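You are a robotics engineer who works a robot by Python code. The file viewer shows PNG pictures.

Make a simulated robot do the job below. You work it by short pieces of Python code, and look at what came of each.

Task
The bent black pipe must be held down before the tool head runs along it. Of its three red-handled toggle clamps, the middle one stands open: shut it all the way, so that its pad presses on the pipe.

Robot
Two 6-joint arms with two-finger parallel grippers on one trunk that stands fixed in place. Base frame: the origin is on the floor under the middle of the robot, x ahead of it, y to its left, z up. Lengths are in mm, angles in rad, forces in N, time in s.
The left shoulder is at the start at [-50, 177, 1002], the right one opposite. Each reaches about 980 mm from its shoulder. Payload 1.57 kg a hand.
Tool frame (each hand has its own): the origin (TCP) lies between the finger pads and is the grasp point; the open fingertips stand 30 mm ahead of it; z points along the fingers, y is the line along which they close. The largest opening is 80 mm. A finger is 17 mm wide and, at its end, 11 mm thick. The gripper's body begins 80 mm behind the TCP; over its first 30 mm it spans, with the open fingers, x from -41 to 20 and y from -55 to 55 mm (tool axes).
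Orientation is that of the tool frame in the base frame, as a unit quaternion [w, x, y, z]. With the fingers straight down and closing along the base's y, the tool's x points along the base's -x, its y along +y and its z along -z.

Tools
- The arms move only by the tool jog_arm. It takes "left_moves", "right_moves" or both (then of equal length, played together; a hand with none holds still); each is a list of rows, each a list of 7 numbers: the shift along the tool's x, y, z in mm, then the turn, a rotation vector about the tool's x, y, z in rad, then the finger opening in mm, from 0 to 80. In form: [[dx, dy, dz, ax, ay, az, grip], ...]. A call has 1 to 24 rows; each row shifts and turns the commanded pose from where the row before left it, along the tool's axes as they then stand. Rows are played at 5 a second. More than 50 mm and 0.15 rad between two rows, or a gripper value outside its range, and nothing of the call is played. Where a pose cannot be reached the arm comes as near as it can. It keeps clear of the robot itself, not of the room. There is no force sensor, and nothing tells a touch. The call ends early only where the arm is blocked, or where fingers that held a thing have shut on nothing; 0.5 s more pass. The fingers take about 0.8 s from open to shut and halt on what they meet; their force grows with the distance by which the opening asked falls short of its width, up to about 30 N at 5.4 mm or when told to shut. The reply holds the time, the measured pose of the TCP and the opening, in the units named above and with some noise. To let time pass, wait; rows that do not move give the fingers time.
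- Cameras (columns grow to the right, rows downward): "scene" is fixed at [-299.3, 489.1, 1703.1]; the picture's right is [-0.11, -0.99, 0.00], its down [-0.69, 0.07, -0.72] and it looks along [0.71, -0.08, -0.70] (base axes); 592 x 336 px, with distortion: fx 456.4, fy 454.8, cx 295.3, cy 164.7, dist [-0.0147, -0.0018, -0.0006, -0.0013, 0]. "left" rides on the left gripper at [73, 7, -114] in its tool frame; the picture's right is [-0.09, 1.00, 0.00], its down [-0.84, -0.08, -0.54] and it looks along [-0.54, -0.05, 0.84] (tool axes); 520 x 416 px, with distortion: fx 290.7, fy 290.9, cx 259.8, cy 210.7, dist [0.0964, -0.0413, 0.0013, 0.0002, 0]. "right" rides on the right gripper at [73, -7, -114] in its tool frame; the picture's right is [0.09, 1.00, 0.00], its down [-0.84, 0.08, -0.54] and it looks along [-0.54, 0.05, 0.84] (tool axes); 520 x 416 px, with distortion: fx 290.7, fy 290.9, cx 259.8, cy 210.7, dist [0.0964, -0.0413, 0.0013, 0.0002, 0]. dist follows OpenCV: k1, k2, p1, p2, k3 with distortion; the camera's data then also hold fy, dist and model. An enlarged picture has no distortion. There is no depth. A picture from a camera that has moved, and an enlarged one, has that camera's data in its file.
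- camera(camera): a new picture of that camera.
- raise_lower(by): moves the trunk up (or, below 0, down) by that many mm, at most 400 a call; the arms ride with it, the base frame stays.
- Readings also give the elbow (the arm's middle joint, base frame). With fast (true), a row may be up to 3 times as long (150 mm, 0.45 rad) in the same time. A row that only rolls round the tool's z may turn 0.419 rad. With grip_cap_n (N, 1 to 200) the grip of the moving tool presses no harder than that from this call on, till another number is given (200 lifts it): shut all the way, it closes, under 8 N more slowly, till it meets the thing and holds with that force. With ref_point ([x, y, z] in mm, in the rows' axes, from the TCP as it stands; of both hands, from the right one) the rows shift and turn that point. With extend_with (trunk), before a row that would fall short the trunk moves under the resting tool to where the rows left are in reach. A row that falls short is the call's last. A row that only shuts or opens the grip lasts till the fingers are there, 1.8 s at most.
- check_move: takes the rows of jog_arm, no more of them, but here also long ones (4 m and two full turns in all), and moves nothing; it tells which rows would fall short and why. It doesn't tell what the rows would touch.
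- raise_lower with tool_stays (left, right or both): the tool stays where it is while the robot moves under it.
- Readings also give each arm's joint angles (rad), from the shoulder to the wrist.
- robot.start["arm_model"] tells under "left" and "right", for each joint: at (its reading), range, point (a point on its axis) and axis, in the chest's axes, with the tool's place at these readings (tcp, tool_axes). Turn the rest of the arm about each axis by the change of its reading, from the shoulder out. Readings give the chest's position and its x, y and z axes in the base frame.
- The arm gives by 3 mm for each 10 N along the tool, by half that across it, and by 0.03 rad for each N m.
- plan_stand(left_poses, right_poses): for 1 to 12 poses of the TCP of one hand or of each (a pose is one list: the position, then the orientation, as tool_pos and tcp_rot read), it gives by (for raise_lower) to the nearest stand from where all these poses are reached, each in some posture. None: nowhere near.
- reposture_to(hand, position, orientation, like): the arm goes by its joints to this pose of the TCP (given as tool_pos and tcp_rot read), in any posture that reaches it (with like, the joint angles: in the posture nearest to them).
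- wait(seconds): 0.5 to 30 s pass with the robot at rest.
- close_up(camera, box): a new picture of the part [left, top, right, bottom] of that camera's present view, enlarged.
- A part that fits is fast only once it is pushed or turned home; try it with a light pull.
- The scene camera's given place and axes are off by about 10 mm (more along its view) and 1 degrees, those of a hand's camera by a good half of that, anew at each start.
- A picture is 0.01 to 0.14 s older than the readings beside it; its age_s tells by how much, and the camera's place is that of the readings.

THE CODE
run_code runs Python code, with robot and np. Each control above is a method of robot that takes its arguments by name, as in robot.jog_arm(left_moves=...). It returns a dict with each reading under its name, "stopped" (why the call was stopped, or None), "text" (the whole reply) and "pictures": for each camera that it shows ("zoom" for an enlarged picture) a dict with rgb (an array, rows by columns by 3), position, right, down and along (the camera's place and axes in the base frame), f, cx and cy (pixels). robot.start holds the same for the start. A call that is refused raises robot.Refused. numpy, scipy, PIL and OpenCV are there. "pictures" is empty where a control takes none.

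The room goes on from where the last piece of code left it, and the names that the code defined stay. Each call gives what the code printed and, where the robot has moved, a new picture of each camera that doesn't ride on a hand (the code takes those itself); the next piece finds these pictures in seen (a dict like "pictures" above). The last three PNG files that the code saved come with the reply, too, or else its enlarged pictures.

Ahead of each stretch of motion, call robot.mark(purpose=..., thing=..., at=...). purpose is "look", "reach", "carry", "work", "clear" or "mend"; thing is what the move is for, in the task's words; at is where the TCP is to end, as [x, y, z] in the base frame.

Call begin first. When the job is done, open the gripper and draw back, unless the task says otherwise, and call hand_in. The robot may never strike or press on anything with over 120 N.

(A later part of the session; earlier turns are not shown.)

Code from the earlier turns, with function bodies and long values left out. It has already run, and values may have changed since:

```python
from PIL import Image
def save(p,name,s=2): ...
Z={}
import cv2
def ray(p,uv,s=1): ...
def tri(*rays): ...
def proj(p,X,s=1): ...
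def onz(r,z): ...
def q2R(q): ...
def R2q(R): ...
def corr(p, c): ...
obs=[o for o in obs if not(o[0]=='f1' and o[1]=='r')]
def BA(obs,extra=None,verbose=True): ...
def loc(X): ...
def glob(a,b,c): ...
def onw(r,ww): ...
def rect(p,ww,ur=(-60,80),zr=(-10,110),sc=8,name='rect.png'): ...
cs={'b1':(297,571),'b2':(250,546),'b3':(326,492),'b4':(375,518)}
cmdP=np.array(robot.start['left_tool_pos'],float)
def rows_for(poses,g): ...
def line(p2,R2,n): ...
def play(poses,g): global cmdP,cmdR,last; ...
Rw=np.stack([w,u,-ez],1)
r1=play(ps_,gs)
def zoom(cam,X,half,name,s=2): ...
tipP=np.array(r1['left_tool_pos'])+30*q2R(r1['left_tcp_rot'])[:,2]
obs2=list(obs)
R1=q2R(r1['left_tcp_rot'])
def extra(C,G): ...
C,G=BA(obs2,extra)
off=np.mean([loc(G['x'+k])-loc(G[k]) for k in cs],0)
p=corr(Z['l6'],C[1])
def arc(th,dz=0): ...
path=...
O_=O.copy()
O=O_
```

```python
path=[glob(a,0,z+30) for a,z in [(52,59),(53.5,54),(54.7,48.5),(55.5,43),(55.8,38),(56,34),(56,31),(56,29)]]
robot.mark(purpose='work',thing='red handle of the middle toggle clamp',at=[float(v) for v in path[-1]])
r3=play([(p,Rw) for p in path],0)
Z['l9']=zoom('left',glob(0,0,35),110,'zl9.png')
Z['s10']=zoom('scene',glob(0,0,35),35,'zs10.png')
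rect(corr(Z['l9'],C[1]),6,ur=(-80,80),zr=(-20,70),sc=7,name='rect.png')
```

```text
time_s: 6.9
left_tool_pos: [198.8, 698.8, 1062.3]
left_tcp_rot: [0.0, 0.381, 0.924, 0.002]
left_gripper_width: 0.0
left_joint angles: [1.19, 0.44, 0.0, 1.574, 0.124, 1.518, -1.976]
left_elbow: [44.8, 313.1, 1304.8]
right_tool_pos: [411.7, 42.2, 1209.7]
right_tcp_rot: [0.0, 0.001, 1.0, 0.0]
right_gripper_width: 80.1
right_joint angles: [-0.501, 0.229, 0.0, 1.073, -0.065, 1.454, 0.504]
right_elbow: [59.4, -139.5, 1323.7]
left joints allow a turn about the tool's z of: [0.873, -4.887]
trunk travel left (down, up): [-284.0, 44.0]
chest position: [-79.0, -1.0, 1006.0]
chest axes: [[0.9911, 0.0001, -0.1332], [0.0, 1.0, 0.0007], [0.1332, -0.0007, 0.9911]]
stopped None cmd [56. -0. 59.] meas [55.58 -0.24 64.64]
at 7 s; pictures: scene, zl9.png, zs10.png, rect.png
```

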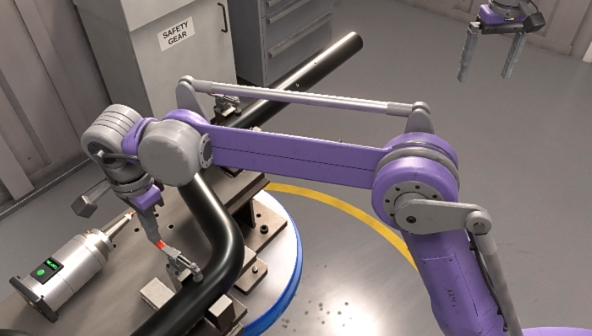

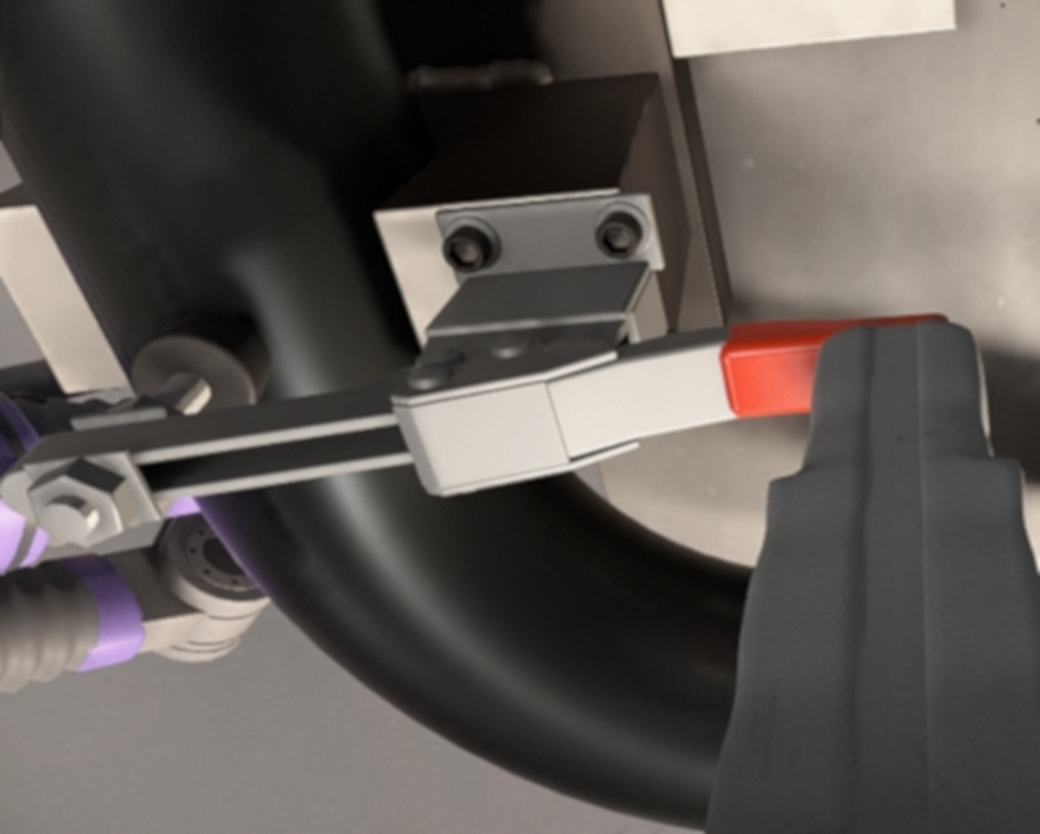

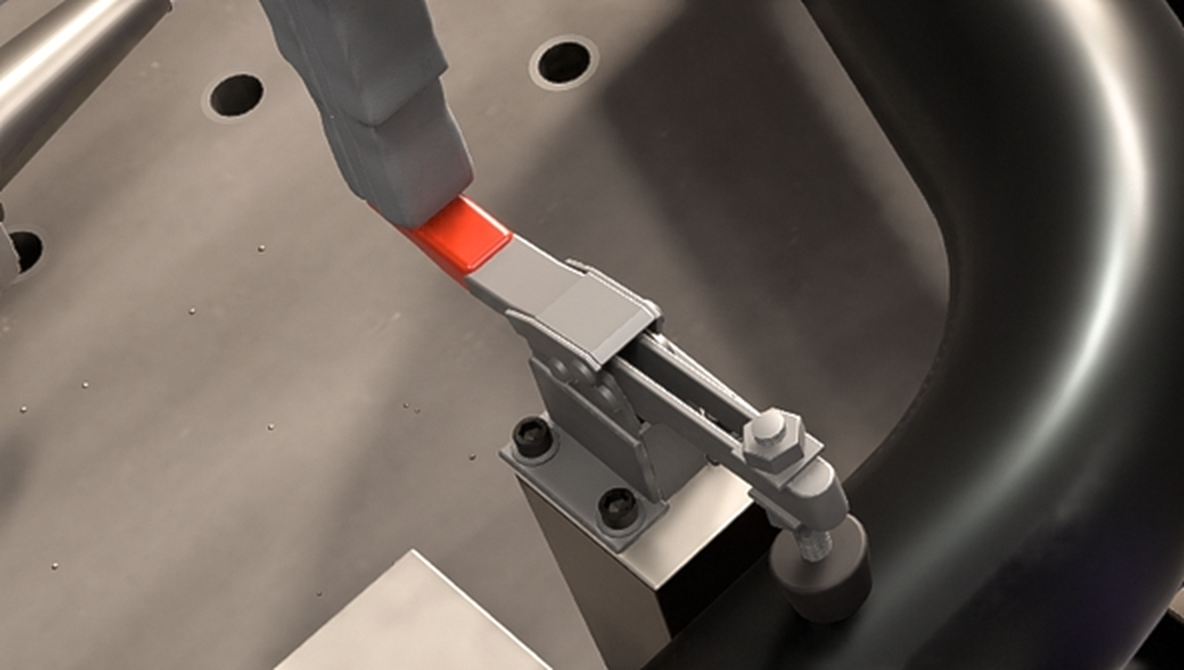

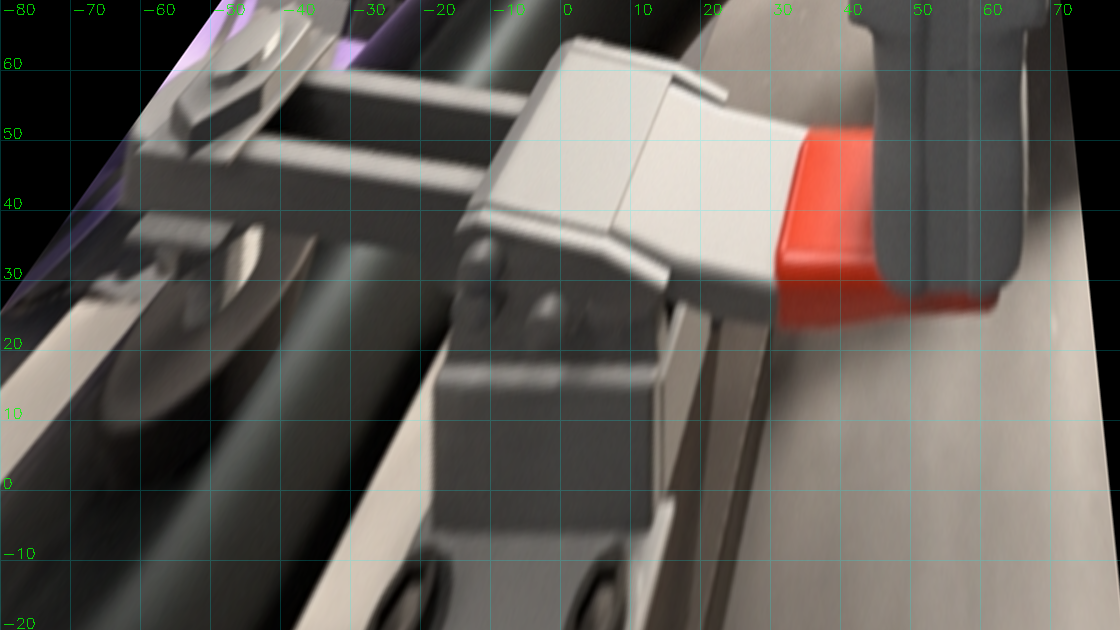

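```python
path=[glob(56,0,z+30) for z in (26.5,24,22)]
robot.mark(purpose='work',thing='red handle of the middle toggle clamp',at=[float(v) for v in path[-1]])
r4=play([(p,Rw) for p in path],0)
Z['l10']=zoom('left',glob(0,0,35),110,'zl10.png')
Z['s11']=zoom('scene',glob(0,0,35),35,'zs11.png')
rect(corr(Z['l10'],C[1]),6,ur=(-80,80),zr=(-20,70),sc=7,name='rect.png')
```

```text
time_s: 7.7
left_tool_pos: [198.9, 698.7, 1062.3]
left_tcp_rot: [-0.001, 0.381, 0.924, 0.003]
left_gripper_width: 0.0
left_joint angles: [1.189, 0.443, 0.0, 1.576, 0.122, 1.517, -1.976]
left_elbow: [45.2, 311.1, 1302.6]
right_tool_pos: [411.2, 39.8, 1210.5]
right_tcp_rot: [0.0, 0.001, 1.0, 0.001]
right_gripper_width: 80.1
right_joint angles: [-0.501, 0.229, 0.0, 1.075, -0.065, 1.454, 0.504]
right_elbow: [59.4, -139.5, 1323.7]
left joints allow a turn about the tool's z of: [1.047, -4.887]
trunk travel left (down, up): [-284.0, 44.0]
chest position: [-80.8, -3.3, 1007.0]
chest axes: [[0.9912, 0.0003, -0.1325], [0.0, 1.0, 0.0021], [0.1325, -0.0021, 0.9912]]
stopped None cmd [56. -0. 52.] meas [55.58 -0.38 64.64]
at 8 s; pictures: scene, zl10.png, zs11.png, rect.png
```

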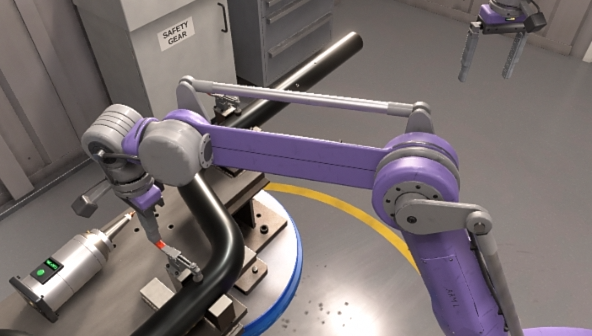

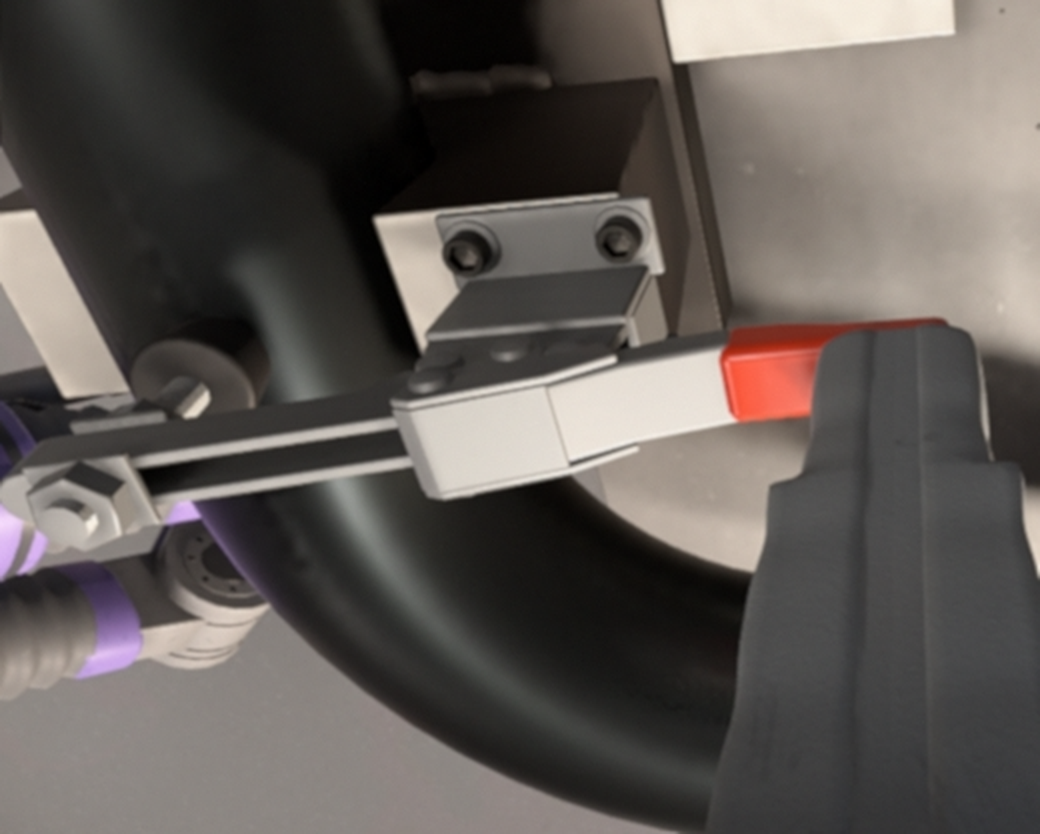

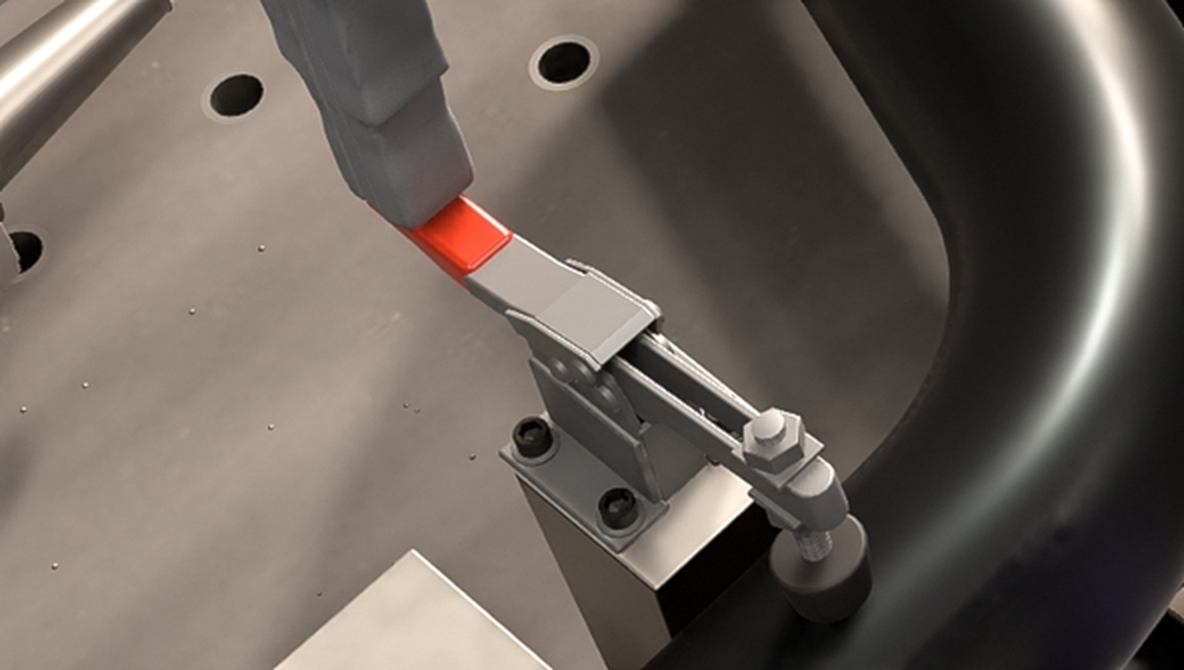

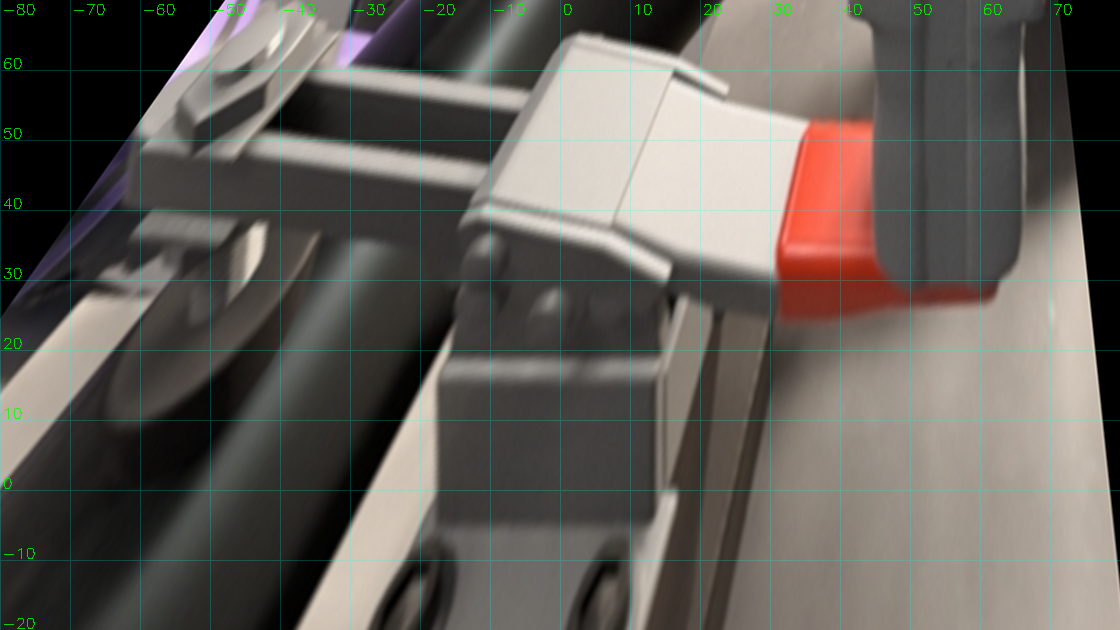

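```python
pa=corr(Z['s11'],C[0]); pb=corr(Z['l10'],C[1]); pf=corr(Z['s9'],C[0])
M={'A':((532,434),(620,239)),'B':((617,505),(465,255)),'grip_n':((467,270),(725,350)),'grip_f':((512,234),(738,420)),'cap_n':((598,365),(392,408)),'cap_f':((661,314),(436,498)),'ear_n':((506,311),(616,358)),'ear_f':((567,261),(638,448)),'crease_n':((535,321),(548,387)),'crease_f':((586,276),(568,462)),'spindle':((768,424),(66,523))}
T={}
for k,(a,b) in M.items():
    X,e=tri(ray(pa,a,2),ray(pb,b,2)); T[k]=X; print(k,loc(X),round(e[0],2))
d=glob(*off)-O
sh=np.mean([np.array(uv)-proj(pf,T[k]+d,2) for k,uv in [('A',(499,449)),('B',(605,505))]],0); print(sh)
im=np.array(Image.open('zs9.png'))
for k,X in T.items(): cv2.circle(im,tuple(int(round(v)) for v in proj(pf,X+d,2)+sh),4,(0,255,0),-1)
Image.fromarray(im).save('cmp.png')
```

```text
A [12.5  13.45  4.77] 0.63
B [-12.17  13.63   5.56] 0.5
grip_n [31.48  5.66 32.36] 0.67
grip_f [31.32 -5.2  32.33] 0.34
cap_n [-11.16   7.36  44.11] 0.38
cap_f [-10.76  -7.68  42.63] 0.17
ear_n [16.97  7.52 35.12] 0.37
ear_f [16.73 -6.87 35.  ] 0.3
crease_n [ 8.26  6.56 39.5 ] 0.02
crease_f [ 8.08 -5.33 39.93] 0.27
spindle [-51.63   0.69  56.  ] 0.7
[ 2.45 -3.71]
at 8 s; pictures: cmp.png
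```

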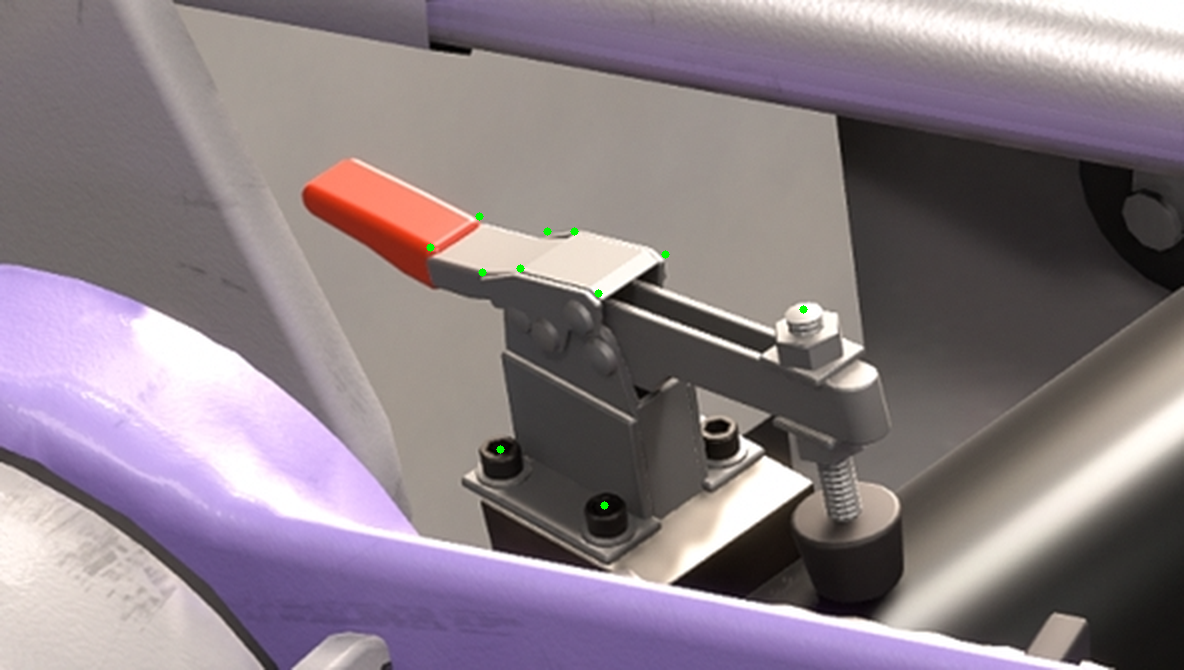

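```python
path=[glob(56,0,z) for z in (59,72,92,118,144,164,175)]
robot.mark(purpose='clear',thing='middle toggle clamp',at=[float(v) for v in path[-1]])
r5=play([(p,Rw) for p in path],[0,0,0,25,50,75,80])
Z['l11']=zoom('left',glob(0,0,35),75,'zl11.png')
Z['s12']=zoom('scene',glob(0,0,35),35,'zs12.png')
save(robot.camera(camera='left')['pictures']['left'],'left.png')
```

```text
time_s: 9.7
left_tool_pos: [198.1, 698.8, 1171.0]
left_tcp_rot: [-0.001, 0.382, 0.924, -0.001]
left_gripper_width: 80.1
left_joint angles: [1.216, 0.492, 0.0, 1.196, 0.124, 1.525, -2.002]
left_elbow: [47.5, 329.4, 1294.0]
right_tool_pos: [411.2, 42.8, 1210.4]
right_tcp_rot: [0.0, 0.001, 1.0, 0.0]
right_gripper_width: 80.1
right_joint angles: [-0.501, 0.23, 0.0, 1.072, -0.065, 1.454, 0.504]
right_elbow: [63.6, -137.5, 1326.7]
left joints allow a turn about the tool's z of: [0.873, -4.887]
trunk travel left (down, up): [-284.0, 44.0]
chest position: [-80.3, 0.4, 1006.7]
chest axes: [[0.9911, 0.0, -0.1331], [0.0, 1.0, 0.0001], [0.1331, -0.0001, 0.9911]]
stopped None cmd [ 56.  -0. 175.] meas [ 55.09   0.25 173.34]
at 10 s; pictures: scene, zl11.png, zs12.png, left.png
```

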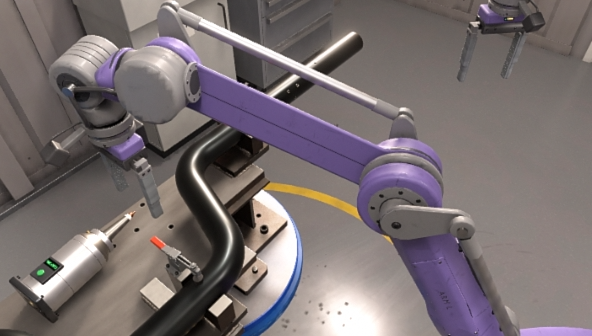

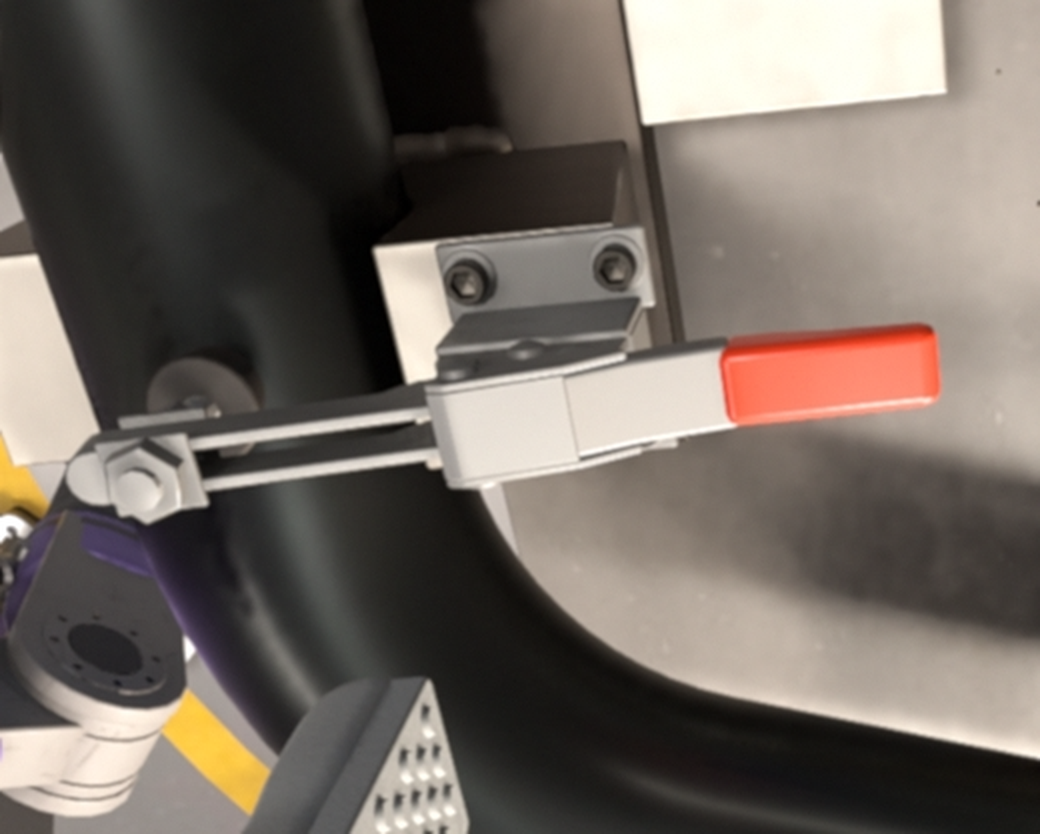

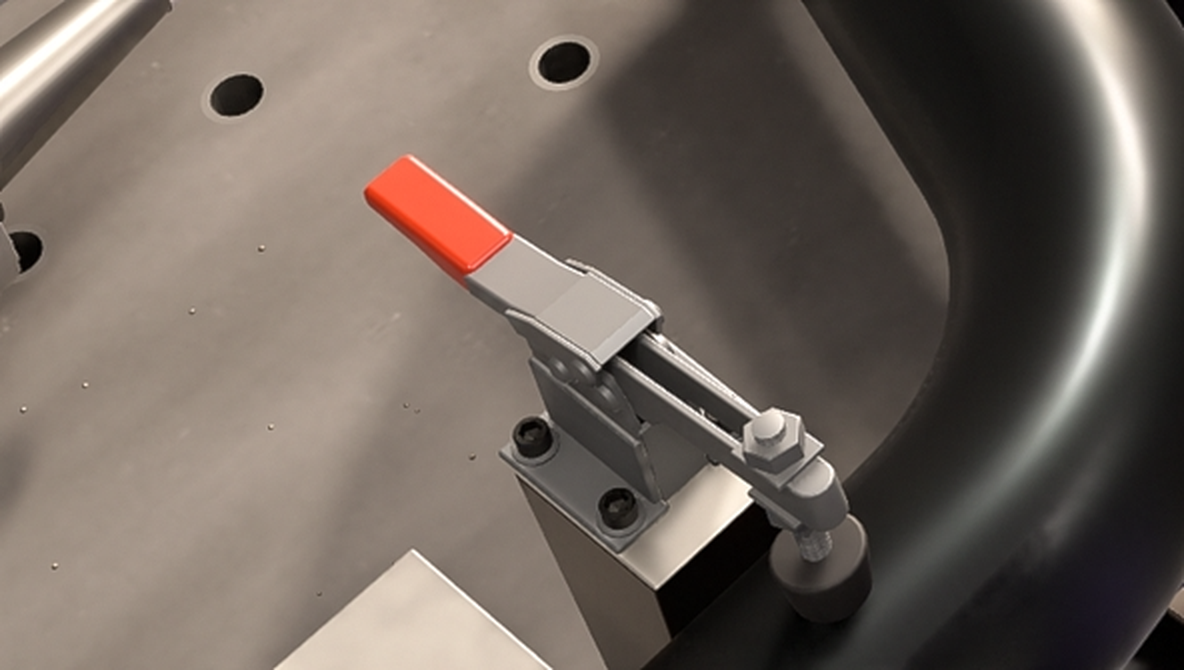

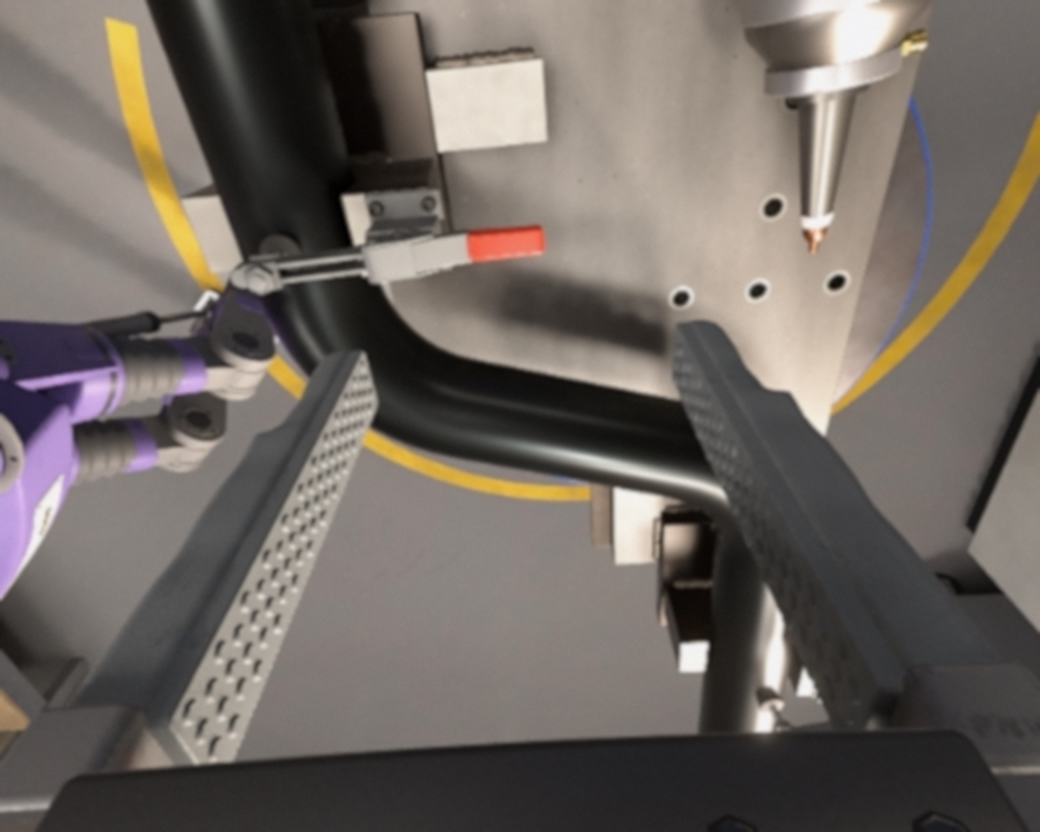

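Request:
hand_in()

```text
Handed in.
```

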